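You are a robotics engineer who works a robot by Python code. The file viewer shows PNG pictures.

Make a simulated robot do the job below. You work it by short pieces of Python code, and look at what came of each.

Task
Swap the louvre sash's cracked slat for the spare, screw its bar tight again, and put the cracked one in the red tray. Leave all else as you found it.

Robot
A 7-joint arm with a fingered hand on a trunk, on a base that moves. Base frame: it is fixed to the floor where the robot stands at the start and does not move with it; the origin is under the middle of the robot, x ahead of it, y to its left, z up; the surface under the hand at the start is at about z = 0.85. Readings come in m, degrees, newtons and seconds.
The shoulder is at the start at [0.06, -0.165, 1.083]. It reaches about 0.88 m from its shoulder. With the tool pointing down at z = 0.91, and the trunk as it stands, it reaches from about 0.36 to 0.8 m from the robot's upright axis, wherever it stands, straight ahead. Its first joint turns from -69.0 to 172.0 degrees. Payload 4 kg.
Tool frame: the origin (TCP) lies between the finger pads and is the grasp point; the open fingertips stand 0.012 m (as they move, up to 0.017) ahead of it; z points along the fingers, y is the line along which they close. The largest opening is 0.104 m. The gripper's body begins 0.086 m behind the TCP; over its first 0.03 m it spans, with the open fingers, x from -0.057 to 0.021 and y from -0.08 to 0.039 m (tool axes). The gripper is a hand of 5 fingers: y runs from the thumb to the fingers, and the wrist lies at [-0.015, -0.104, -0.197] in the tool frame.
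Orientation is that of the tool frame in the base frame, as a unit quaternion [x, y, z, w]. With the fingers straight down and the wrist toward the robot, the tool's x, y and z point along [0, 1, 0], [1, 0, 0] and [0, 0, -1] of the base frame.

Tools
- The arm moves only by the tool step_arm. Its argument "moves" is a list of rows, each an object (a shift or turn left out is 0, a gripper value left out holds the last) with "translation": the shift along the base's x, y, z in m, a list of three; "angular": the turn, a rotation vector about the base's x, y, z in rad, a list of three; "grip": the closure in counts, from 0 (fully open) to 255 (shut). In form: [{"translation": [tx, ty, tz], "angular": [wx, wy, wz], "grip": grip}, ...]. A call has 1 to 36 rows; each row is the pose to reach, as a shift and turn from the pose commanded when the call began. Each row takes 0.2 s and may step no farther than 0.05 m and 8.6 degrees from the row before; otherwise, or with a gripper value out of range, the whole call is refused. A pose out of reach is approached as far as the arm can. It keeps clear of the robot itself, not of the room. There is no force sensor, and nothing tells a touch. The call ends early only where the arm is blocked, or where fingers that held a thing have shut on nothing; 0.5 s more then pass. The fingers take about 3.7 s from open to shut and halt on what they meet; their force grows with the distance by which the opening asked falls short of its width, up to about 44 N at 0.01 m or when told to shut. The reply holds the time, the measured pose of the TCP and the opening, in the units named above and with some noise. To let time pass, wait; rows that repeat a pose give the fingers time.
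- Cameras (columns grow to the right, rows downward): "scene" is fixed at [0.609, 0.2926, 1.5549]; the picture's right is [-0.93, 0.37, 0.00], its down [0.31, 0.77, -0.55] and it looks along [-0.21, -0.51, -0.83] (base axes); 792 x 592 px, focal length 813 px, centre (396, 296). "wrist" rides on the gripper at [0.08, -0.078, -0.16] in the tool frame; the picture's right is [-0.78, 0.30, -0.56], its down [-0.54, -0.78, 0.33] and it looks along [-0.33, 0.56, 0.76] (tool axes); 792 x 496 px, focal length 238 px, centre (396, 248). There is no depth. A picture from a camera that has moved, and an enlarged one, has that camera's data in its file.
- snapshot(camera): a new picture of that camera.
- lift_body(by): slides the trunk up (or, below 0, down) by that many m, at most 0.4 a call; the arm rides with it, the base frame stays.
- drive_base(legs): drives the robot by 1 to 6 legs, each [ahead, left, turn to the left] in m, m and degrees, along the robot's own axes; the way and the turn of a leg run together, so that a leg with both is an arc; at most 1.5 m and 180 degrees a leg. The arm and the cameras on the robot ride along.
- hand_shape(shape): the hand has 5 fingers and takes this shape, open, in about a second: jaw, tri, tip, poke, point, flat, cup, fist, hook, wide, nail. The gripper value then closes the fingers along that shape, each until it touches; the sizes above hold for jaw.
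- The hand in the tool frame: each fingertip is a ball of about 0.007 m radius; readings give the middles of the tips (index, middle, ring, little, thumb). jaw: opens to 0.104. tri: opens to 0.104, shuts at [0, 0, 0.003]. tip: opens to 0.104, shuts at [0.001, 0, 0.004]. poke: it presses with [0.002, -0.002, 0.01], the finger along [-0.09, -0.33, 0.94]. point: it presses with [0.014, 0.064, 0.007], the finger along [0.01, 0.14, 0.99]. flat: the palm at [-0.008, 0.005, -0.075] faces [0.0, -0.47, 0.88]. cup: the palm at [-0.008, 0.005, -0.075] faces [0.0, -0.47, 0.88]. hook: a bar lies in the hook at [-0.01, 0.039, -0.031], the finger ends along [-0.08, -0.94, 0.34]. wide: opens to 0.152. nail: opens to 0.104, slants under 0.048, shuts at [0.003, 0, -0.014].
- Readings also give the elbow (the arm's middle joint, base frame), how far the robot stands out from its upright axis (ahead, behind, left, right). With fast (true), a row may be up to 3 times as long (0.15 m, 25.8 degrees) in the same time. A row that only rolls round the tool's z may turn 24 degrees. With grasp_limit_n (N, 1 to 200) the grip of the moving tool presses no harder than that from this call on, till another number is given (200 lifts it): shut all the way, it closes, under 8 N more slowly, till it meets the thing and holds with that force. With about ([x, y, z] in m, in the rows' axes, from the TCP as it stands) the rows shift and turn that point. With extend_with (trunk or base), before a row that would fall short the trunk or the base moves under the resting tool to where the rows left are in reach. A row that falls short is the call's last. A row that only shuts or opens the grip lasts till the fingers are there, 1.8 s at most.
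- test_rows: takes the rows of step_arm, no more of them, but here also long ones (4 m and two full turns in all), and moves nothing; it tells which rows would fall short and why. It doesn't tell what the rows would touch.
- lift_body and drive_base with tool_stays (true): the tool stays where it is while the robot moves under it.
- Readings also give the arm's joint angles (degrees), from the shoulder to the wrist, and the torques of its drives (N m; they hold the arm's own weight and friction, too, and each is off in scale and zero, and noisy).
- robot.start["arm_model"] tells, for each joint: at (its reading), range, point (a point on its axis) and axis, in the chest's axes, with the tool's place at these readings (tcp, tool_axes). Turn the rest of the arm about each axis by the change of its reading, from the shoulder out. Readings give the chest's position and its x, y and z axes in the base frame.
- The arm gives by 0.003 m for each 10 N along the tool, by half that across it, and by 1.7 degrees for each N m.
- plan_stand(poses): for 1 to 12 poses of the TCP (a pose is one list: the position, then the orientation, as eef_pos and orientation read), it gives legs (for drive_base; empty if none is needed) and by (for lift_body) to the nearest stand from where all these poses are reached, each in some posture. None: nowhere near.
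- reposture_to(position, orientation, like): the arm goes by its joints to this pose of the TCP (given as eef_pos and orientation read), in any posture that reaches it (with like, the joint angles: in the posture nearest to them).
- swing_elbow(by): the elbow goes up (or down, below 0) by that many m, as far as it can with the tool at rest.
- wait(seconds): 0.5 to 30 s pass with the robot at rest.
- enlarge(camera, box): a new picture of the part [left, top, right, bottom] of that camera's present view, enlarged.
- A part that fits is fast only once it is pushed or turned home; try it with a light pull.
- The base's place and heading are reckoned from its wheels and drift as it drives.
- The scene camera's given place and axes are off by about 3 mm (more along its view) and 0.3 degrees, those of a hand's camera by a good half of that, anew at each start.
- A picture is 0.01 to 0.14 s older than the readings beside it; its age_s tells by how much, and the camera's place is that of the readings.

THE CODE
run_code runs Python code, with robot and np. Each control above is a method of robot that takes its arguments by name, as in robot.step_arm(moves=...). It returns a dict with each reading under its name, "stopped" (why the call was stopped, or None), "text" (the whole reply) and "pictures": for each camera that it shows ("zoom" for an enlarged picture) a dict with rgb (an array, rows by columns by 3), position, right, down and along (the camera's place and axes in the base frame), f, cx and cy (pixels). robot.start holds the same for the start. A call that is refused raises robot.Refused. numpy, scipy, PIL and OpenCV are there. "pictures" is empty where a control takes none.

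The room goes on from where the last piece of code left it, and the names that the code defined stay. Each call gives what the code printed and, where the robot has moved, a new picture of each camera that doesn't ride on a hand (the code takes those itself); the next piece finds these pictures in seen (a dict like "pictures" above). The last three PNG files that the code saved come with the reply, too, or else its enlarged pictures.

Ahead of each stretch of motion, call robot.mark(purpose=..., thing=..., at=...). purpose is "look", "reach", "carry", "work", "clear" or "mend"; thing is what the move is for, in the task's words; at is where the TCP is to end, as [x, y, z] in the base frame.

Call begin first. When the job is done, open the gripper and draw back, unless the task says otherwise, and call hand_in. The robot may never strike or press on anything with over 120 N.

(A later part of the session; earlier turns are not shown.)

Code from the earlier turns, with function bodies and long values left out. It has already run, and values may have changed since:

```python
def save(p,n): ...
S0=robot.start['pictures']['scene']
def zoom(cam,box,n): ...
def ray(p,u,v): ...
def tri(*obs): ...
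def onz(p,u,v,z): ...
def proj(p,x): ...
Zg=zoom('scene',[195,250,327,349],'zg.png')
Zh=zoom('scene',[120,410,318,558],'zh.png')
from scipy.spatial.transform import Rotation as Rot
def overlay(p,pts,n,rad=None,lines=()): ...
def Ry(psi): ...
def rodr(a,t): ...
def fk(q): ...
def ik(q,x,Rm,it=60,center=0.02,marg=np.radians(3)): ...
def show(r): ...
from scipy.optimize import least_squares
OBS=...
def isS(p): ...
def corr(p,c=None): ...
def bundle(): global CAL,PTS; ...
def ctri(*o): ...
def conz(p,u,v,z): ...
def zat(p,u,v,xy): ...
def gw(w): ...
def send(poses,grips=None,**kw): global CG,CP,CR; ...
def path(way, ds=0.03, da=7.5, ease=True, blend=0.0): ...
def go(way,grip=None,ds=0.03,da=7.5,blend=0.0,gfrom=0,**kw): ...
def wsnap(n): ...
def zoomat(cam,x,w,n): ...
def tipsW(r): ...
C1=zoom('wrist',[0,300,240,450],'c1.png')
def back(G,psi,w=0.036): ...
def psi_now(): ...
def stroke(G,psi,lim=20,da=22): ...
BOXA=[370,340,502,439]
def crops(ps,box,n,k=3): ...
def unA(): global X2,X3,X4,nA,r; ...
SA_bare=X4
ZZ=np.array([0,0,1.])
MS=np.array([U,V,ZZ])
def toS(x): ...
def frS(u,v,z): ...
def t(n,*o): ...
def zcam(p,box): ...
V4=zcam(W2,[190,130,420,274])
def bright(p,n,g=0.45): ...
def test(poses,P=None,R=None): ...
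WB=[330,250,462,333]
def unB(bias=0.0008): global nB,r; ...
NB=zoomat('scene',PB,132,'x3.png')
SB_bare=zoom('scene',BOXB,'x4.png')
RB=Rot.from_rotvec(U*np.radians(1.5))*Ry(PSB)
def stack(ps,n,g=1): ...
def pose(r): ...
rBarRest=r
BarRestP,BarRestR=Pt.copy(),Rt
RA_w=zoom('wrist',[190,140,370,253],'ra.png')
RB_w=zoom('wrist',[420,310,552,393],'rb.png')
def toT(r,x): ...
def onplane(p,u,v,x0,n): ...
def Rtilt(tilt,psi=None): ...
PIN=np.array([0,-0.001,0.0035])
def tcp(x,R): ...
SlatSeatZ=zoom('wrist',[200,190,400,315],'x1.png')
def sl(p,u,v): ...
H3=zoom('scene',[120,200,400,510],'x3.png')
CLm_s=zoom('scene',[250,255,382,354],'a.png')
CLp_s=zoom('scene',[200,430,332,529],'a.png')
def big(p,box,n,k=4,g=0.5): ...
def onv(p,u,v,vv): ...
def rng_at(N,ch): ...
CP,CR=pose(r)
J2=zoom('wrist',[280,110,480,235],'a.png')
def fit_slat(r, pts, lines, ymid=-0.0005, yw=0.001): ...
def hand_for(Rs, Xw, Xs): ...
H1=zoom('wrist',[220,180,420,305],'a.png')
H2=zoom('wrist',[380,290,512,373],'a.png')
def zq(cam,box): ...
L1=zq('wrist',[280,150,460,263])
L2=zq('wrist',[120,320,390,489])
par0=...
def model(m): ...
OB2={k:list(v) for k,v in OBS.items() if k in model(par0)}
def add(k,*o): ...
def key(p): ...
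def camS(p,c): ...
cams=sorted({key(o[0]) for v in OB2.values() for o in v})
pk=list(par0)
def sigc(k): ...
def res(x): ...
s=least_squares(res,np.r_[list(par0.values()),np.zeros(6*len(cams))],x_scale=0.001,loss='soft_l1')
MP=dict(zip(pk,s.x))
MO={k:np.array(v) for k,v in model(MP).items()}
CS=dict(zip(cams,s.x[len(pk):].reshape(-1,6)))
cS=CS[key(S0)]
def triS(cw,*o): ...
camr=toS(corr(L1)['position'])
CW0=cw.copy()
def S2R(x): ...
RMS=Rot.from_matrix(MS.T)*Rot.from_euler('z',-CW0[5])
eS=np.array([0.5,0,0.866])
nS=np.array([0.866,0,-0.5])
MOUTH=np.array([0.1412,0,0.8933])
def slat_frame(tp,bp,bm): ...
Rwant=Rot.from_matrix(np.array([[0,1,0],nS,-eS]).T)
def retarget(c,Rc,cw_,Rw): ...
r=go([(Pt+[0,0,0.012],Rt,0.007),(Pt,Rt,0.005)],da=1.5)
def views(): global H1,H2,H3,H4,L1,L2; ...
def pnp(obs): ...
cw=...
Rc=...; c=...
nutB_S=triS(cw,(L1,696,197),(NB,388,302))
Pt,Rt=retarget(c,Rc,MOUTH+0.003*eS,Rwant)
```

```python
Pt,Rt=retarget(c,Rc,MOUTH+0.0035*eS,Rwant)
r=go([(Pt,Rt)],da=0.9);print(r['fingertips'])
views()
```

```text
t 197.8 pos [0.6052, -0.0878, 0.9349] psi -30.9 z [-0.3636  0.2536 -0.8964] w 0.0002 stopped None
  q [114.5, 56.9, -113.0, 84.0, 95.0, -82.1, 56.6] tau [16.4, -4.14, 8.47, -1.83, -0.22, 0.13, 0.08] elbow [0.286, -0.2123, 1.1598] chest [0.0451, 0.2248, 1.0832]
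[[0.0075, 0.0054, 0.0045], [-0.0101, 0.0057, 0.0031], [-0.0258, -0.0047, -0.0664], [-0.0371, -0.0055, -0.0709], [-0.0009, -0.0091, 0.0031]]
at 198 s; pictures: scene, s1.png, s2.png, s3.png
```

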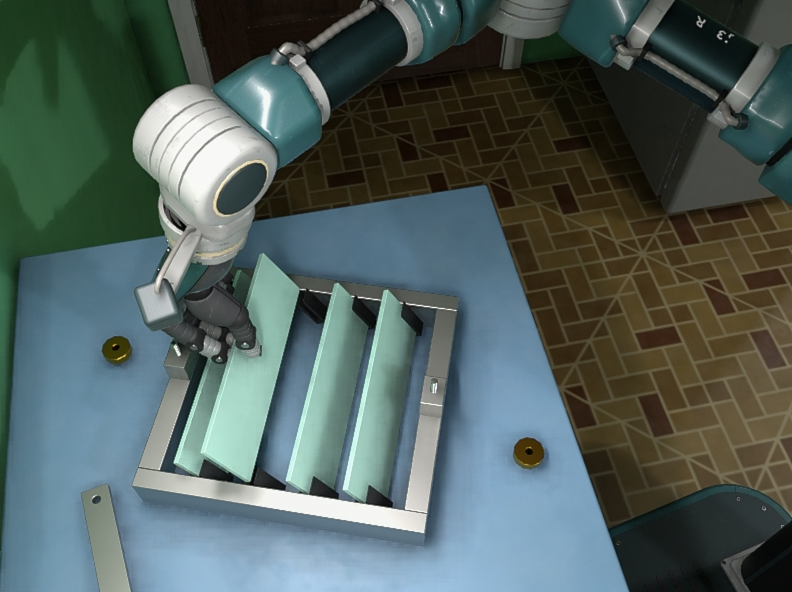

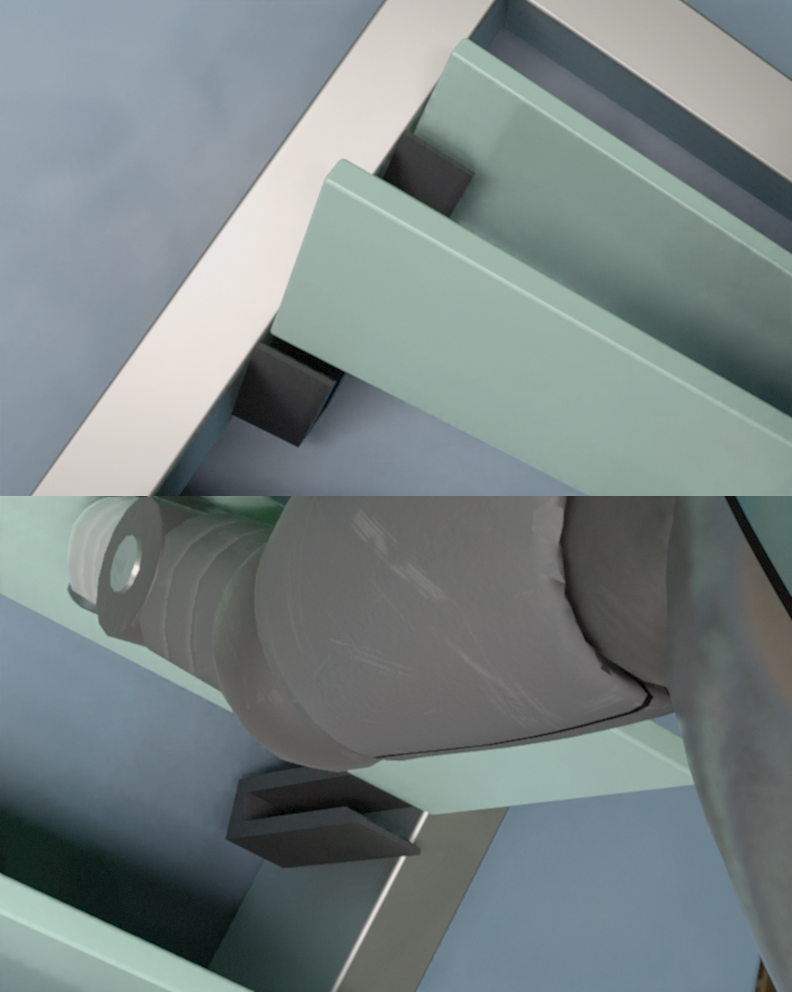

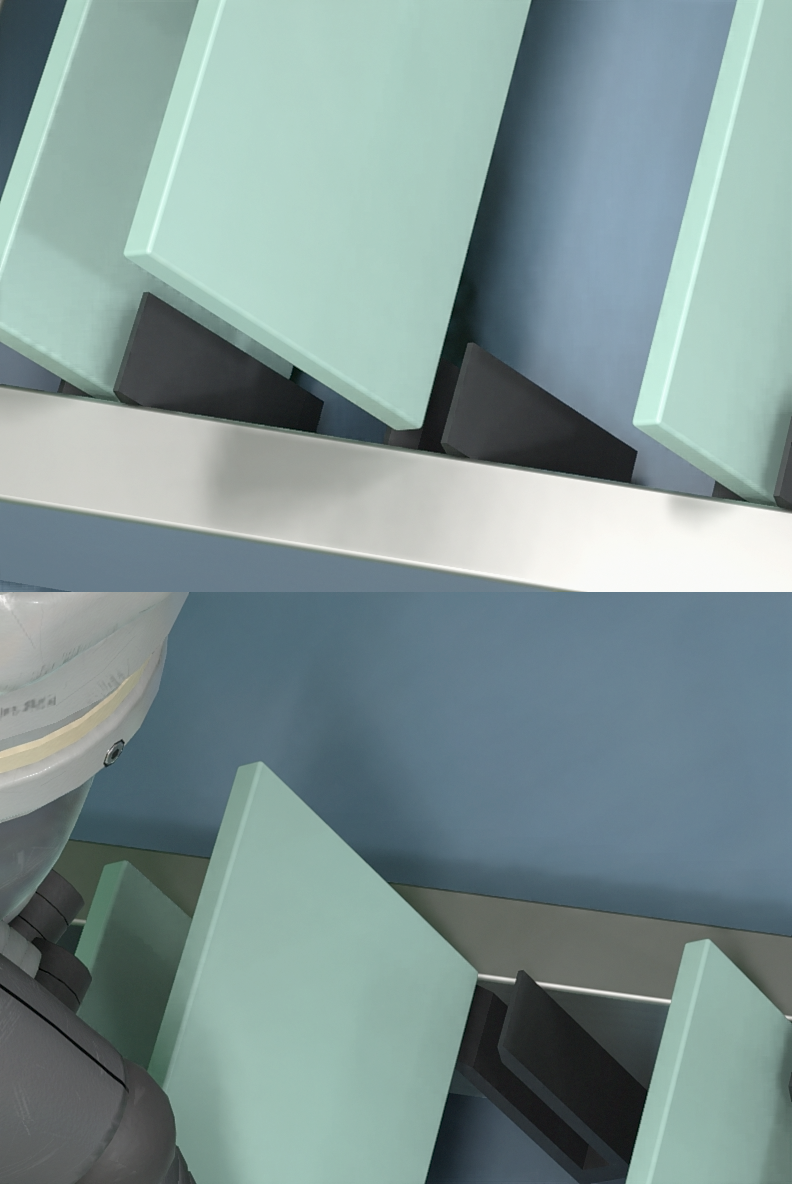

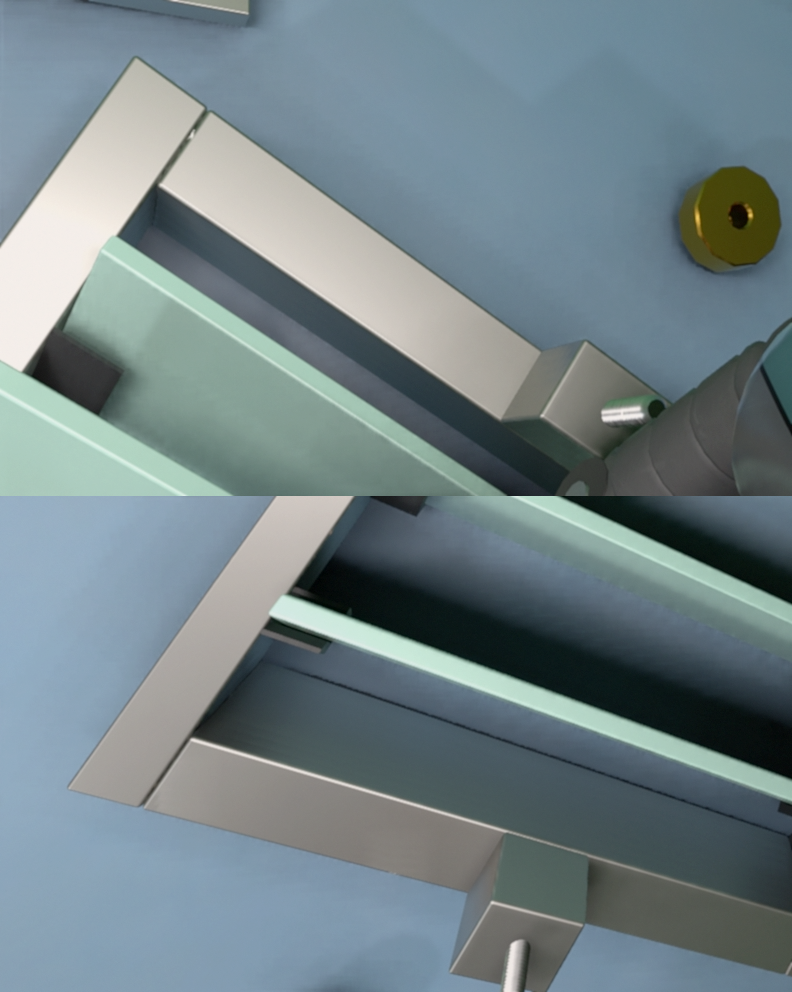

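```python
cw=pnp([('fr_pf',L1,136,57),('in_pf',L1,160,185),('studB',L1,656,408),('fr_pn',L2,67,293),('in_pn',L2,193,242),('cp_in',H1,333,384),('cp_out',H1,257,343),('cp_bot',H1,299,446),('cm_bot',H2,226,342),('cm_out',H2,420,358)])
c,Rc=slat_frame(triS(cw,(H1,326,180),(H3,148,254))[0],triS(cw,(H1,271,332),(H3,422,427))[0],triS(cw,(H2,431,319),(H4,479,380))[0])
print(triS(cw,(H1,271,332),(H3,422,427)),triS(cw,(H2,431,319),(H4,479,380)))
```

```text
pnp [-0.0013  0.004  -0.0002  0.0018 -0.0067  0.0051] [ 0.5 -0.3 -0.1  0.1  0.8 -0.4  0.3 -0.7 -0.9 -0.1 -0.4  0.3 -0.2  1.1  0.4  0.8 -0.1  0.3 -0.2 -1.3]
+ n -1.3 e 3.6 v 100.3
- n 2.3 e 4.0 v -99.4
tilt 29.7 len 0.1996759555974776 0.05926051476534317
(array([0.1418, 0.1003, 0.8971]), [1.9335074445213205e-05, 1.9335074445246968e-05]) (array([ 0.1452, -0.0994,  0.8956]), [0.00017636816432486233, 0.00017636816432483866])
at 198 s; pictures: none, as the robot has not moved
```

```python
Er=RMS.apply(eS);Nr=RMS.apply(nS);Vr=RMS.apply([0,1,0])
dv=(RMS*(Rwant*Rc.inv())*RMS.inv()).as_rotvec();print(np.degrees(MS@dv))
Rt=Rot.from_rotvec(dv*0.6)*CR
p1=CP-0.0005*Nr-0.0004*Vr-0.0015*Er
r=send([(p1,Rt),(p1-0.0015*Er,Rt),(p1-0.004*Er,Rt),(p1-0.007*Er,Rt),(p1-0.010*Er,Rt)]);print(r['fingertips'])
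views();stack([H1,H2],'s1.png',0.6)
```

```text
[-0.4311  0.3422 -0.9662]
t 199.0 pos [0.6005, -0.0853, 0.9261] psi -31.7 z [-0.3688  0.2606 -0.8922] w 0.0002 stopped None
  q [113.9, 57.5, -113.1, 85.6, 94.7, -81.7, 58.1] tau [15.84, -4.06, 8.47, -1.41, -0.27, 0.16, 0.08] elbow [0.2846, -0.2133, 1.1552] chest [0.0451, 0.2247, 1.0832]
[[0.0075, 0.0054, 0.0045], [-0.0101, 0.0057, 0.0031], [-0.0258, -0.0047, -0.0664], [-0.0371, -0.0055, -0.0709], [-0.0009, -0.0091, 0.0031]]
at 199 s; pictures: scene, s2.png, s3.png, s1.png
```

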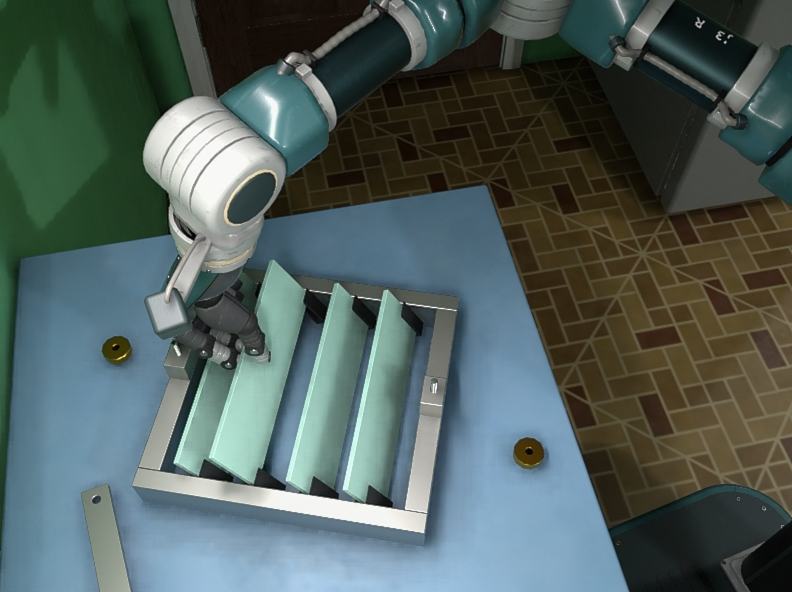

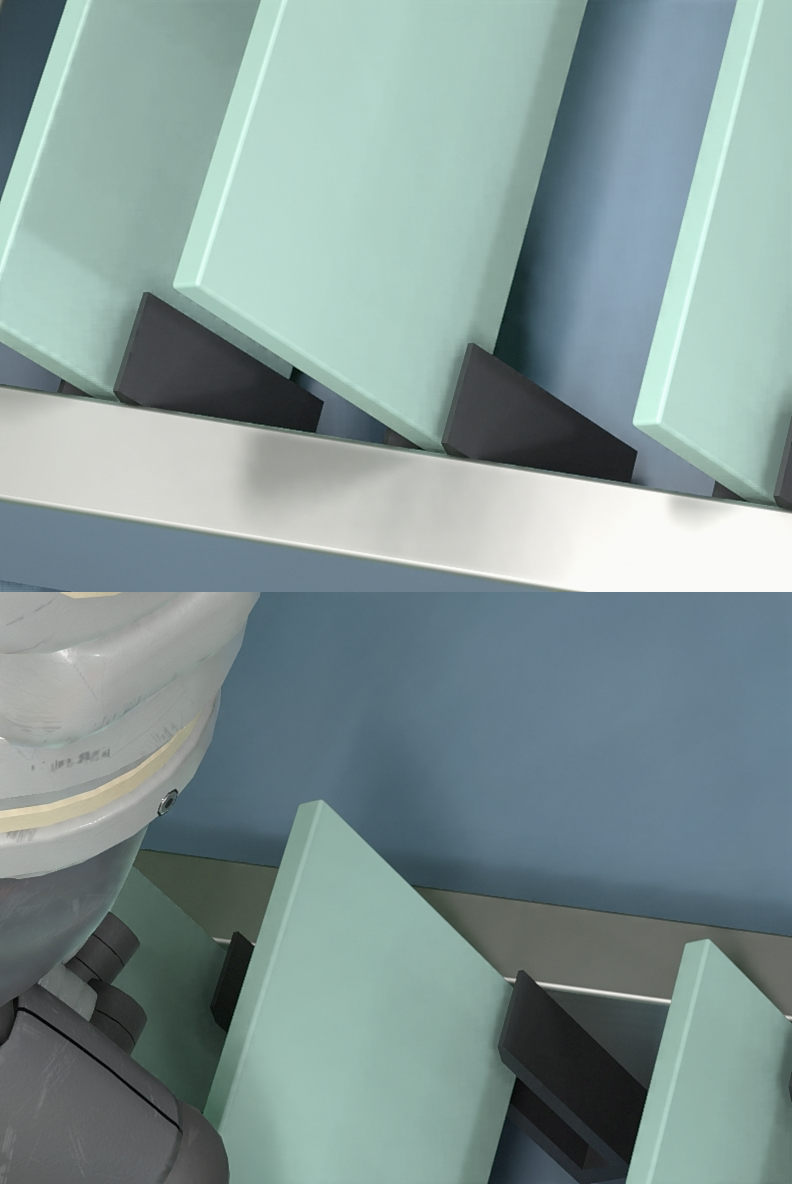

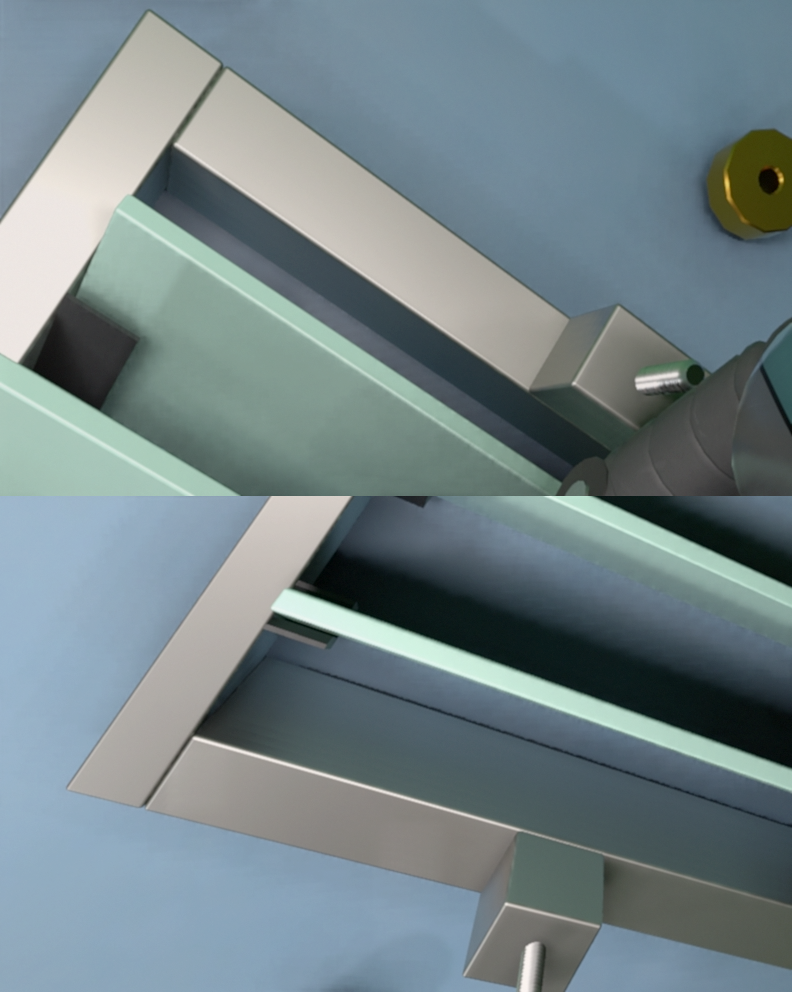

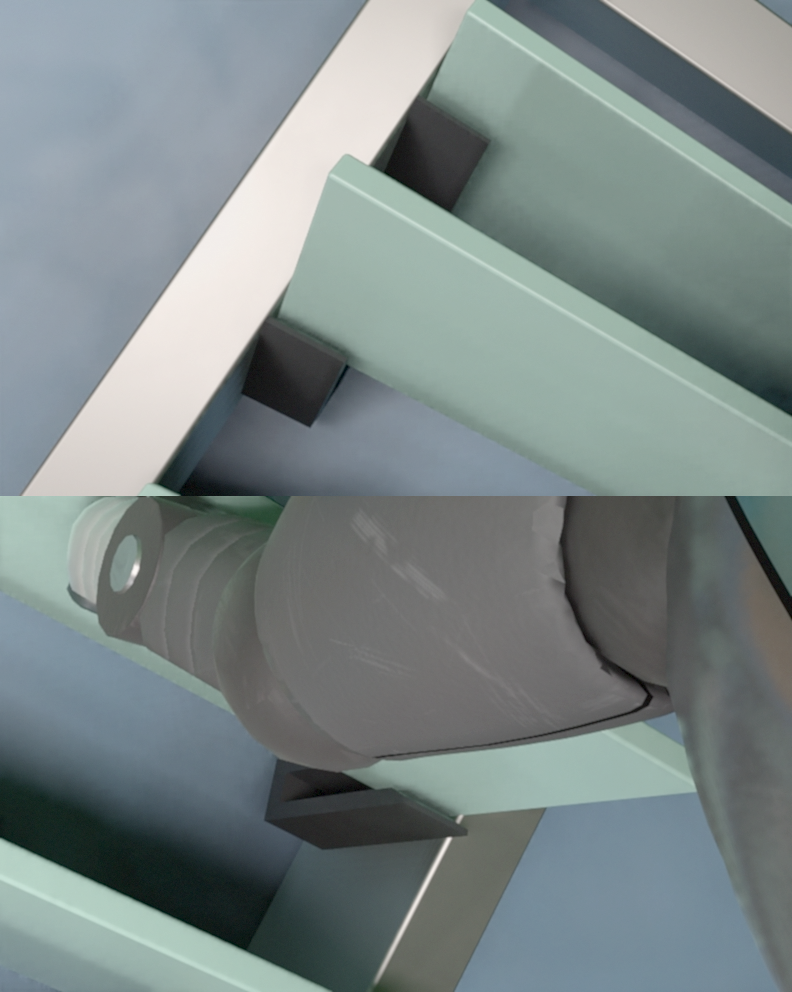

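```python
def slS(p,u,v):
    o,d=ray(camS(p,cS),u,v);x=o+d*((MOUTH-o)@nS)/(d@nS);return np.array([x[1],(x-MOUTH)@eS])
now=(slS(H3,198,286),slS(H4,321,208));ref=(slS(Zh,455,247),slS(Zg,563,159));print(now,ref)
rem=np.mean([a[1]-b[1] for a,b in zip(now,ref)]);print(rem)
pin=CP+CR.apply(PIN);R0_=CR;ps=[]
for f in (0.1,0.27,0.45,0.62,0.78,0.91,1.0):
    R=Rot.from_rotvec(-Vr*np.radians(16)*f)*R0_;ps.append((pin-(rem+0.0005)*f*Er-R.apply(PIN),R))
robot.mark(purpose='work',thing='spare slat',at=ps[-1][0].tolist())
r=send(ps);print(r['fingertips'])
H3=zq('scene',[120,410,318,558]);H4=zq('scene',[195,250,327,349]);stack([H3,H4],'s2.png');wsnap('ww.png');
```

```text
(array([0.0997, 0.0513]), array([-0.1007,  0.051 ])) (array([0.1003, 0.0244]), array([-0.0987,  0.0255]))
0.02618265271997069
t 200.9 pos [0.5874, -0.0771, 0.9032] psi -31.7 z [-0.1454  0.1263 -0.9813] w 0.0002 stopped None
  q [116.5, 63.6, -117.7, 104.4, 75.3, -73.9, 74.4] tau [13.69, -4.85, 8.54, -1.9, -1.01, 0.24, 0.1] elbow [0.2531, -0.2352, 1.1495] chest [0.0437, 0.2247, 1.0834]
[[0.0068, 0.006, 0.0036], [-0.0099, 0.0079, 0.0044], [-0.0258, -0.0047, -0.0664], [-0.0371, -0.0055, -0.0709], [-0.0026, -0.0078, 0.0024]]
at 201 s; pictures: scene, s2.png, ww.png
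```

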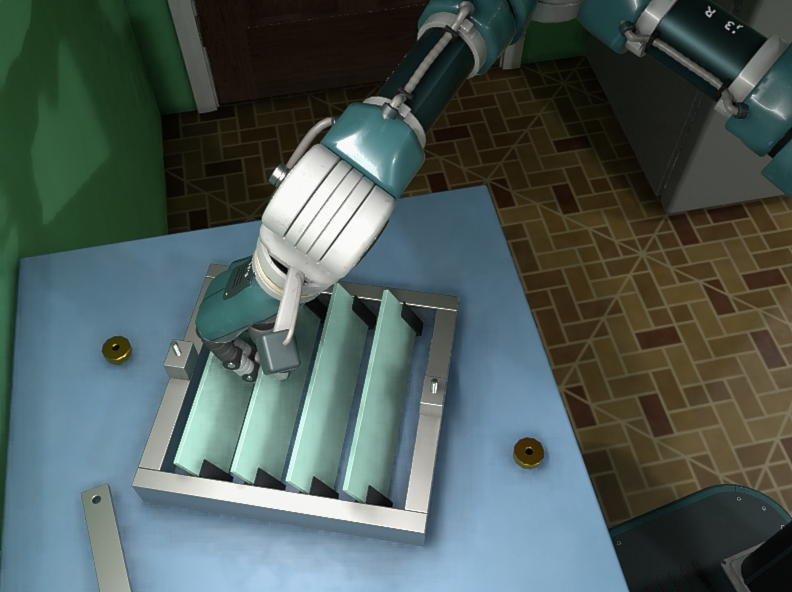

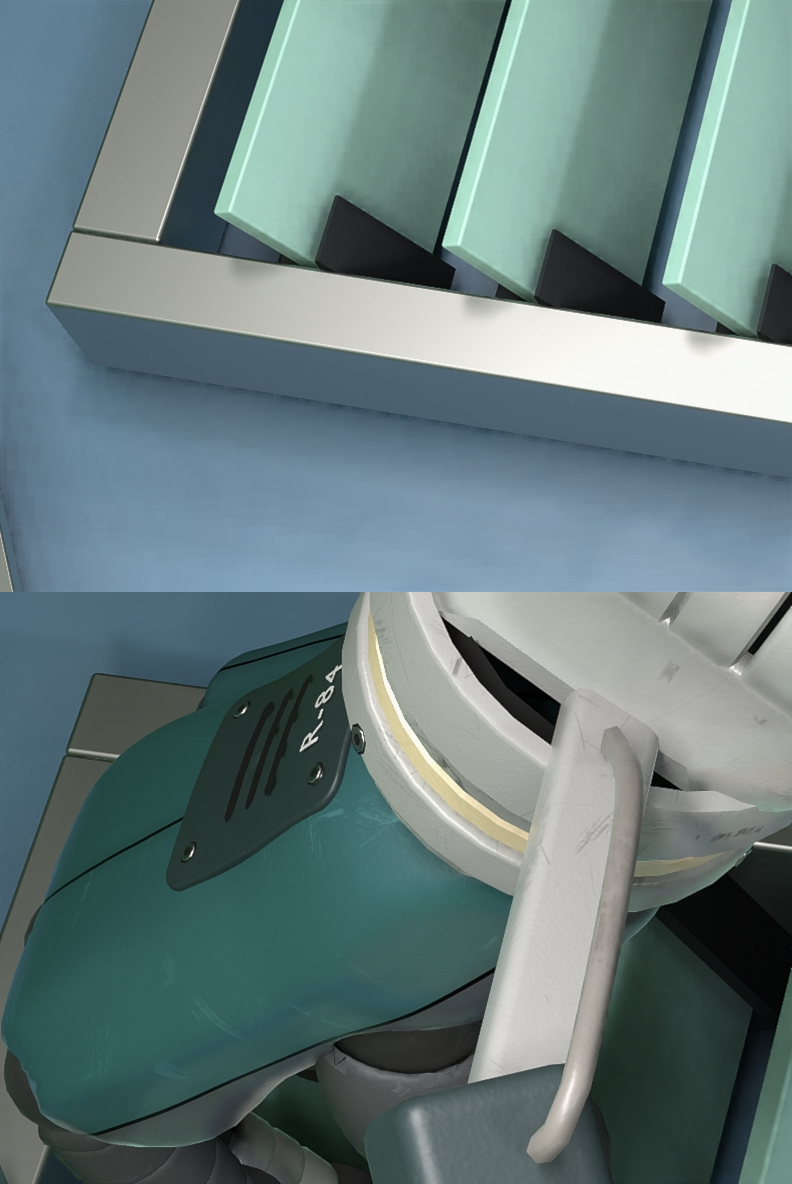

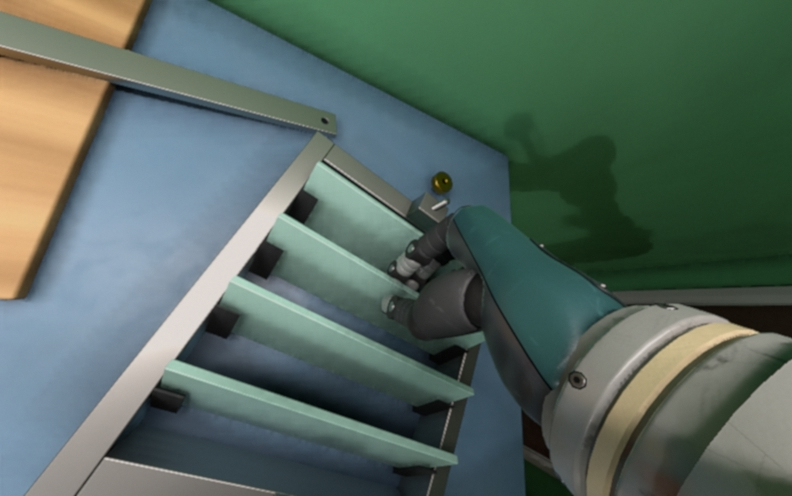

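```python
robot.mark(purpose='clear',thing='spare slat',at=(CP+0.034*Er+[0,0,0.045]).tolist())
ps=path([(CP+0.034*Er,CR,0.012),(CP+0.034*Er+[0.01,0.02,0.05],CR,0.022)],blend=0.6)
r=send([(CP,CR)]+ps,[gw(0.016)]+[None]*len(ps))
H3=zq('scene',[120,410,318,558]);H4=zq('scene',[195,250,327,349]);stack([H3,H4],'s2.png');W19=wsnap('ww.png');X1=zoom('wrist',[170,170,500,440],'x1.png')
```

```text
t 203.8 pos [0.6118, -0.0659, 0.9823] psi -31.7 z [-0.1445  0.1246 -0.9816] w 0.0161 stopped None
  q [121.9, 58.0, -113.9, 96.9, 82.6, -80.5, 69.4] tau [14.65, -4.69, 8.44, -2.16, -0.54, 0.06, 0.03] elbow [0.2667, -0.217, 1.1823] chest [0.0428, 0.2249, 1.0842]
at 204 s; pictures: scene, s2.png, ww.png, x1.png
```

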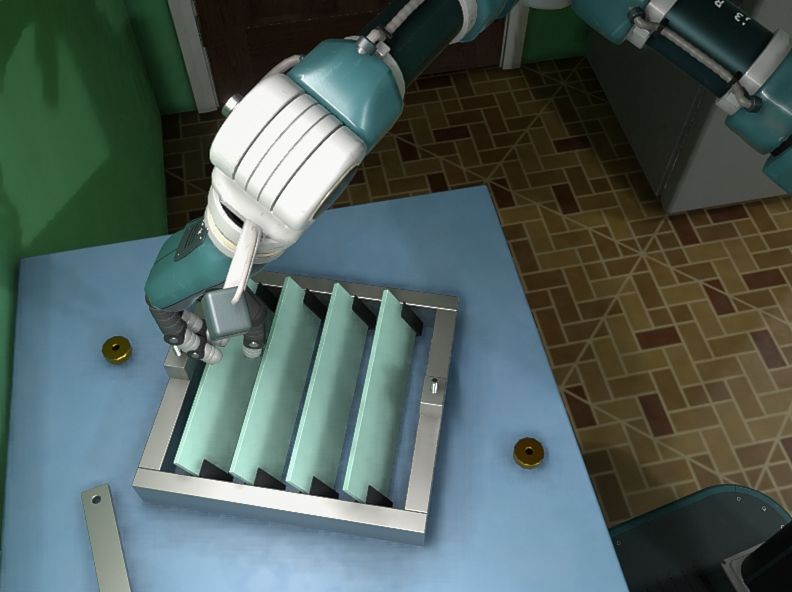

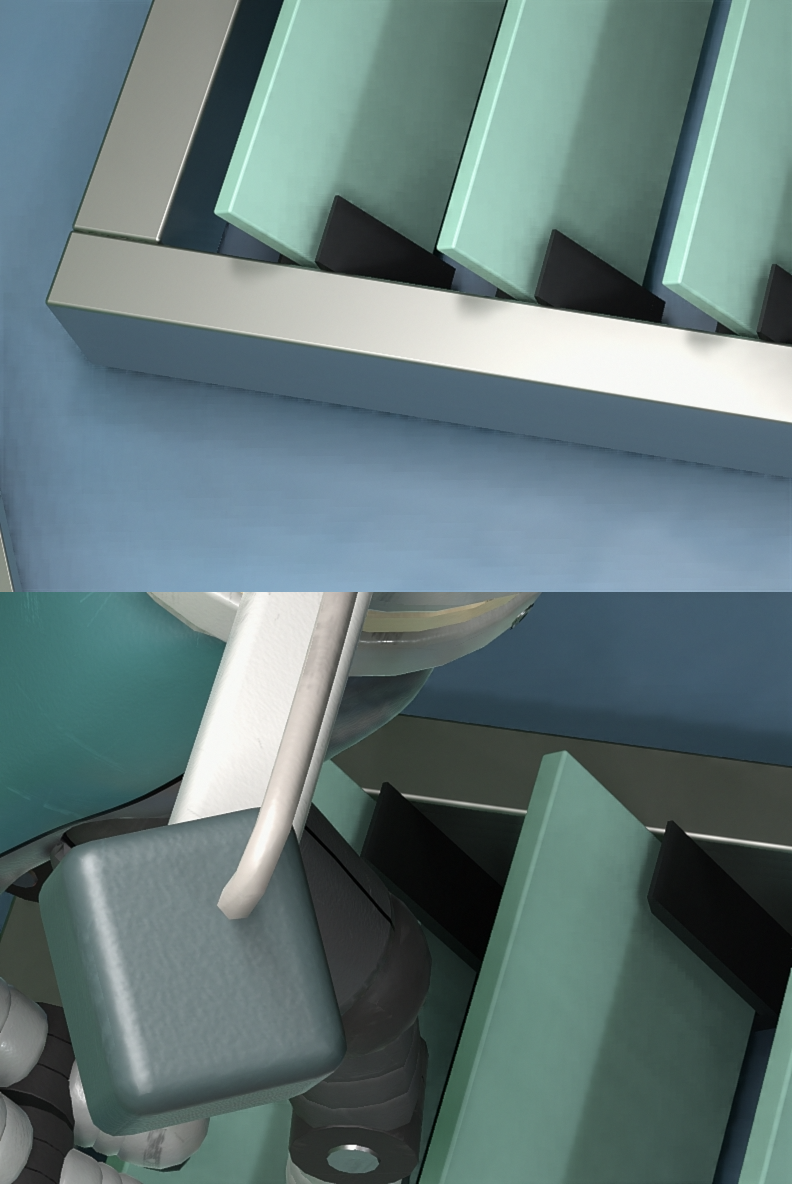

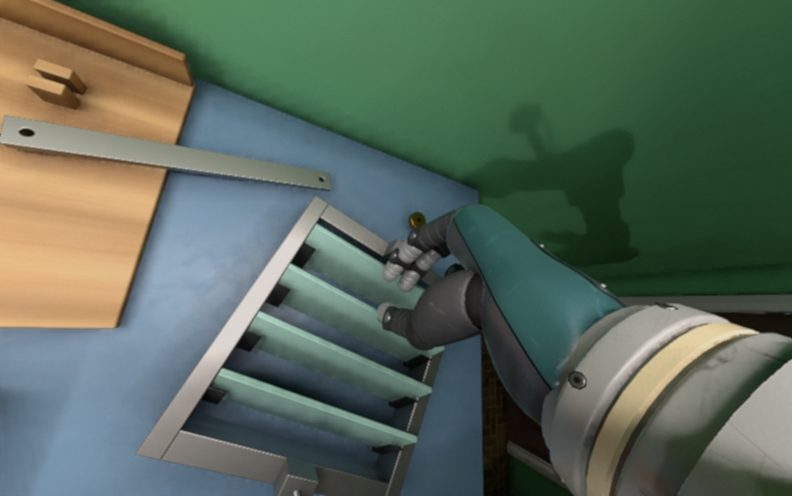

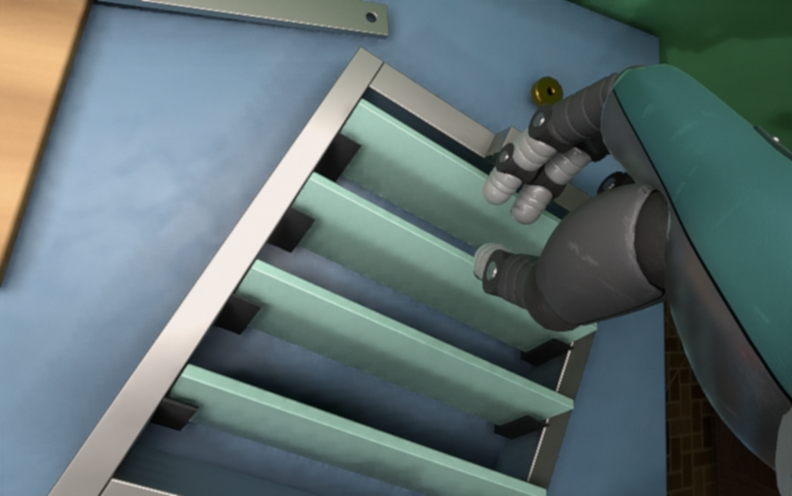

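```python
print(conz(J2,129,322,0.871),conz(J2,695,384,0.8596),conz(W19,26,132,0.871),conz(X1,372,17,0.8596))
oA=conz(RA_w,265,298,0.871);oB=conz(RB_w,396,252,0.8596);print('old',oA,oB,np.linalg.norm(oA-oB),toT(rBarRest,oA),toT(rBarRest,oB))
print(S2R(toS(oA)),S2R(toS(oB)))
Pg=S2R(toS(BarRestP));Pg[2]=BarRestP[2];Rg=Rot.from_euler('z',-1.5,degrees=True)*BarRestR;print(Pg)
robot.mark(purpose='reach',thing='bar',at=Pg.tolist())
r=go([(Pg+[-0.015,-0.015,0.1],Rg),(Pg+[0,0,0.018],Rg,0.022)],grip=gw(0.04),blend=1.2)
def barviews():
    global H1,H2
    H1=zq('wrist',[190,140,370,253]);H2=zq('wrist',[420,310,552,393]);stack([H1,H2],'s1.png',0.8)
barviews();print(r['fingertips'])
```

```text
[0.763  0.1956 0.871 ] [ 0.766  -0.0366  0.8596] [0.7634 0.198  0.871 ] [ 0.766  -0.0366  0.8596]
old [0.7642 0.2005 0.871 ] [ 0.7676 -0.0341  0.8596] 0.23491600050733547 [0.1195 0.0011 0.0039] [-0.1153 -0.0039 -0.0017]
[0.7637 0.1952 0.8711] [ 0.7663 -0.0394  0.8597]
[0.7658 0.074  0.8661]
t 206.9 pos [0.7659, 0.0716, 0.8827] psi -0.1 z [ 0.034   0.0706 -0.9969] w 0.0391 stopped None
  q [101.5, 35.4, -111.0, 73.9, 77.2, -46.9, 49.0] tau [20.89, -0.56, 8.04, -1.56, -0.44, 0.47, 0.06] elbow [0.3826, -0.1199, 1.1322] chest [0.0448, 0.2261, 1.0838]
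[[0.0084, 0.0276, 0.0047], [-0.0086, 0.027, 0.0043], [-0.0249, -0.0067, -0.0558], [-0.0367, -0.0075, -0.062], [-0.001, -0.0285, 0.0034]]
at 207 s; pictures: scene, s1.png
```

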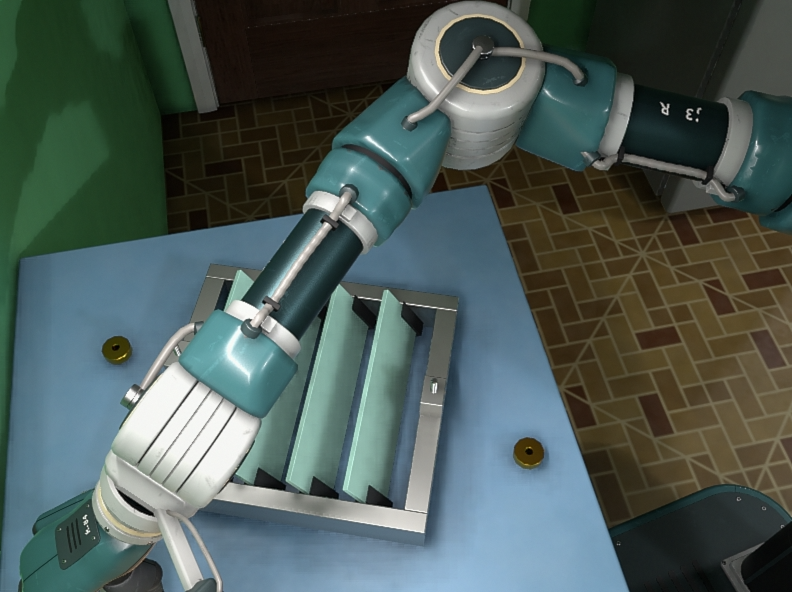

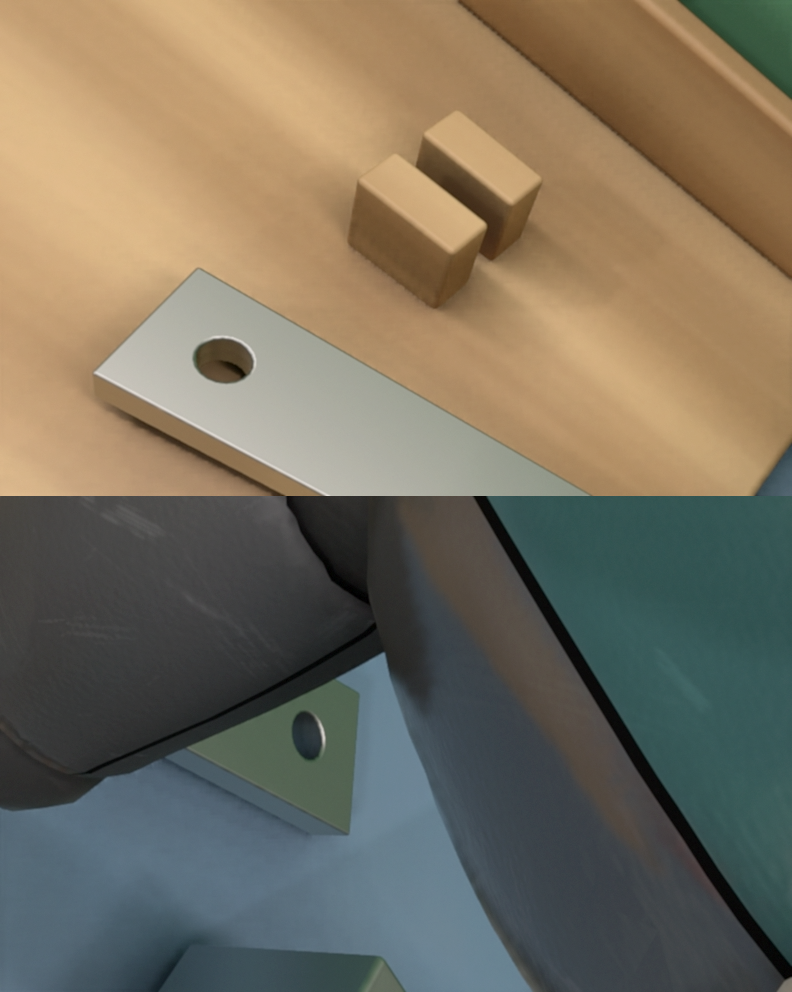

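```python
a=conz(H1,224,360,0.871);b=conz(H2,309,239,0.8596);k=0.2328/np.linalg.norm(a-b);o=corr(H1)['position'];print(a,b,k)
a=o+(a-o)*k;b=o+(b-o)*k;print(a,b)
xb=(a-b)/np.linalg.norm(a-b);yb=np.cross(xb,ZZ);yb/=np.linalg.norm(yb);zb=np.cross(xb,yb)
Rg=Rot.from_matrix(np.array([xb,yb,zb]).T)*Rot.from_euler('x',-1.5,degrees=True);print(Rg.as_matrix())
Pg=(a+b)/2-0.0045*xb+0.001*yb;Pg[2]=np.clip(Pg[2]-0.0012,0.8648,0.8664);print(Pg)
Pm,Rm=pose(r);off=CP-Pm;print(off)
r=go([(Pg+0.6*off,Rg)],ds=0.007)
r=send([(CP,CR)],[255],grasp_limit_n=18);print(r['fingertips'],tipsW(r))
barviews();X2=zoom('wrist',WB,'x2.png');bright(X2,'x2.png',0.6)
```

```text
[0.7636 0.1973 0.871 ] [ 0.7662 -0.0374  0.8596] 0.9905316700503569
[0.7628 0.1968 0.8727] [ 0.7654 -0.0357  0.8614]
[[-0.0112  0.9996  0.0256]
 [ 0.9988  0.0099  0.0488]
 [ 0.0485  0.0261 -0.9985]]
[0.7652 0.0761 0.8656]
[-0.0001  0.0024  0.0014]
t 207.9 pos [0.7661, 0.0765, 0.8658] psi 0.4 z [ 0.0266  0.0496 -0.9984] w 0.0391 stopped None
  q [100.1, 34.5, -111.5, 73.7, 75.2, -46.5, 50.0] tau [20.55, -0.85, 7.39, -1.37, -0.49, 0.55, 0.09] elbow [0.3846, -0.1141, 1.1233] chest [0.0448, 0.2262, 1.0838]
t 209.9 pos [0.766, 0.0763, 0.8659] psi 0.4 z [ 0.028   0.051  -0.9983] w 0.0175 stopped None
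  q [100.1, 34.5, -111.6, 73.7, 75.2, -46.5, 50.0] tau [20.65, -0.71, 7.97, -1.55, -0.44, 0.47, 0.09] elbow [0.3863, -0.1166, 1.1262] chest [0.0448, 0.226, 1.0838]
[[0.0081, 0.0153, 0.0042], [-0.0085, 0.0147, 0.004], [-0.0251, -0.0067, -0.0615], [-0.036, -0.0079, -0.0664], [0.0001, -0.0181, 0.0024]] [array([0.7813, 0.0847, 0.8626]), array([0.7809, 0.0681, 0.8619]), array([0.7578, 0.048 , 0.9258]), array([0.7566, 0.0369, 0.9301]), array([0.748 , 0.0764, 0.863 ])]
at 210 s; pictures: scene, s1.png, x2.png
```

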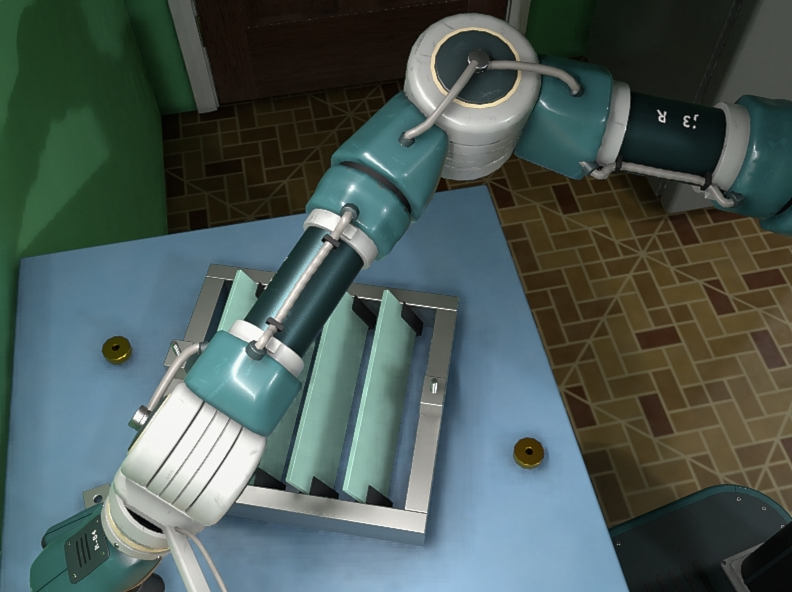

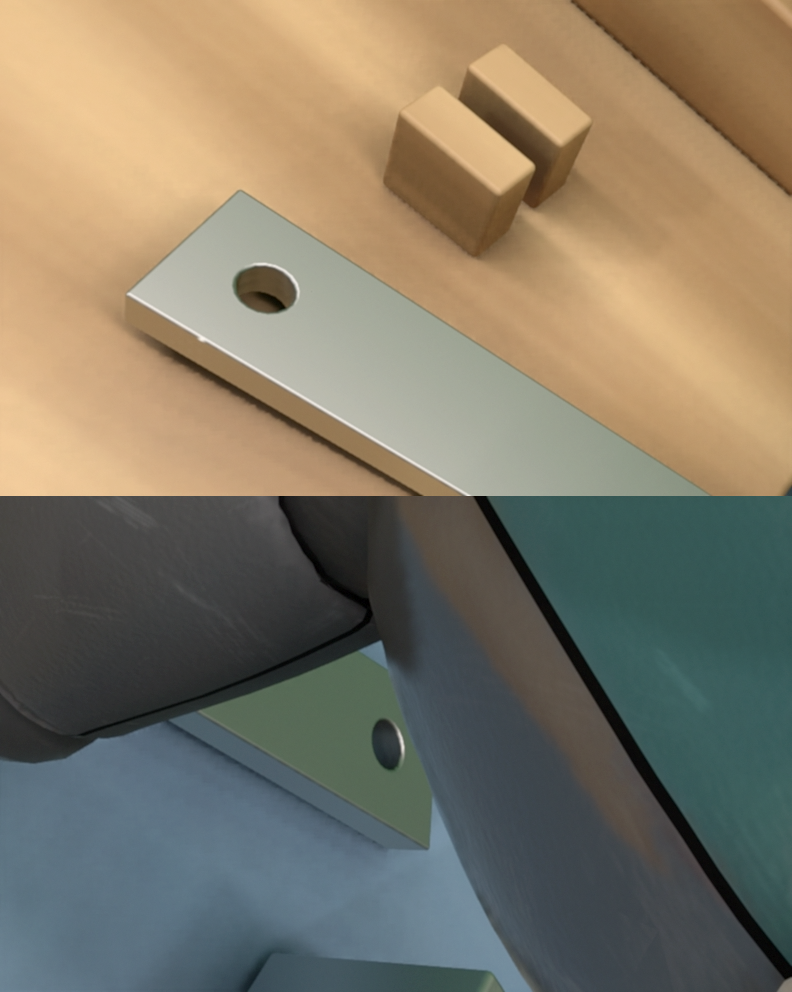

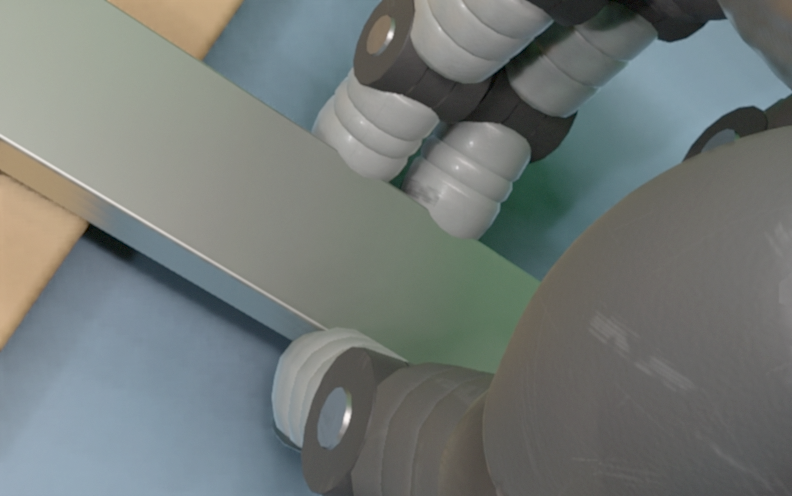

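```python
Pseat=S2R([0.1208,0.0008,0.9235]);RB2=Rot.from_euler('z',-CW0[5])*RB
robot.mark(purpose='carry',thing='bar',at=Pseat.tolist())
Rmid=Rot.from_rotvec((RB2*CR.inv()).as_rotvec()*0.25)*CR
way=[(CP+[0,0,0.012],CR,0.006),([CP[0]-0.002,CP[1],0.96],CR,0.02),([0.69,0.03,0.978],Rmid),(Pseat+[0,0,0.052],RB2),(Pseat+[0,0,0.031],RB2,0.008)]
print(test([w[:2] for w in way])['text'])
r=go(way,ds=0.025,da=7,blend=1.0);print(r['fingertips'])
def barviews():
    global H1,H2,H3,H4,L1,L2
    H1=zq('wrist',[190,140,350,240]);H2=zq('wrist',[410,310,542,393]);H3=zq('scene',BOXA);H4=zq('scene',[110,295,242,394]);L1=zq('wrist',[70,330,230,430]);L2=zq('wrist',[350,396,510,496])
    stack([H1,H3],'s1.png',0.8);stack([H2,H4],'s2.png',0.7);stack([L1,L2],'s3.png',0.7)
barviews()
```

```text
every row is in reach
fingertips at the last pose, as now bent (base frame): [[0.565, -0.044, 0.95], [0.58, -0.052, 0.95], [0.582, -0.082, 1.016], [0.591, -0.088, 1.021], [0.556, -0.077, 0.95]]
t 214.4 pos [0.5653, -0.0621, 0.9531] psi 59.0 z [ 0.0059  0.0212 -0.9998] w 0.0171 stopped None
  q [105.6, 72.5, -97.9, 93.9, 119.6, -66.8, -41.6] tau [12.81, -2.75, 8.84, -0.52, 0.44, 0.63, 0.09] elbow [0.2168, -0.2525, 1.1123] chest [0.0433, 0.2257, 1.0827]
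[[0.0082, 0.015, 0.0039], [-0.0094, 0.0151, 0.0043], [-0.0245, -0.0035, -0.0655], [-0.0372, -0.006, -0.0715], [0.0001, -0.0181, 0.0024]]
at 214 s; pictures: scene, s1.png, s2.png, s3.png
```

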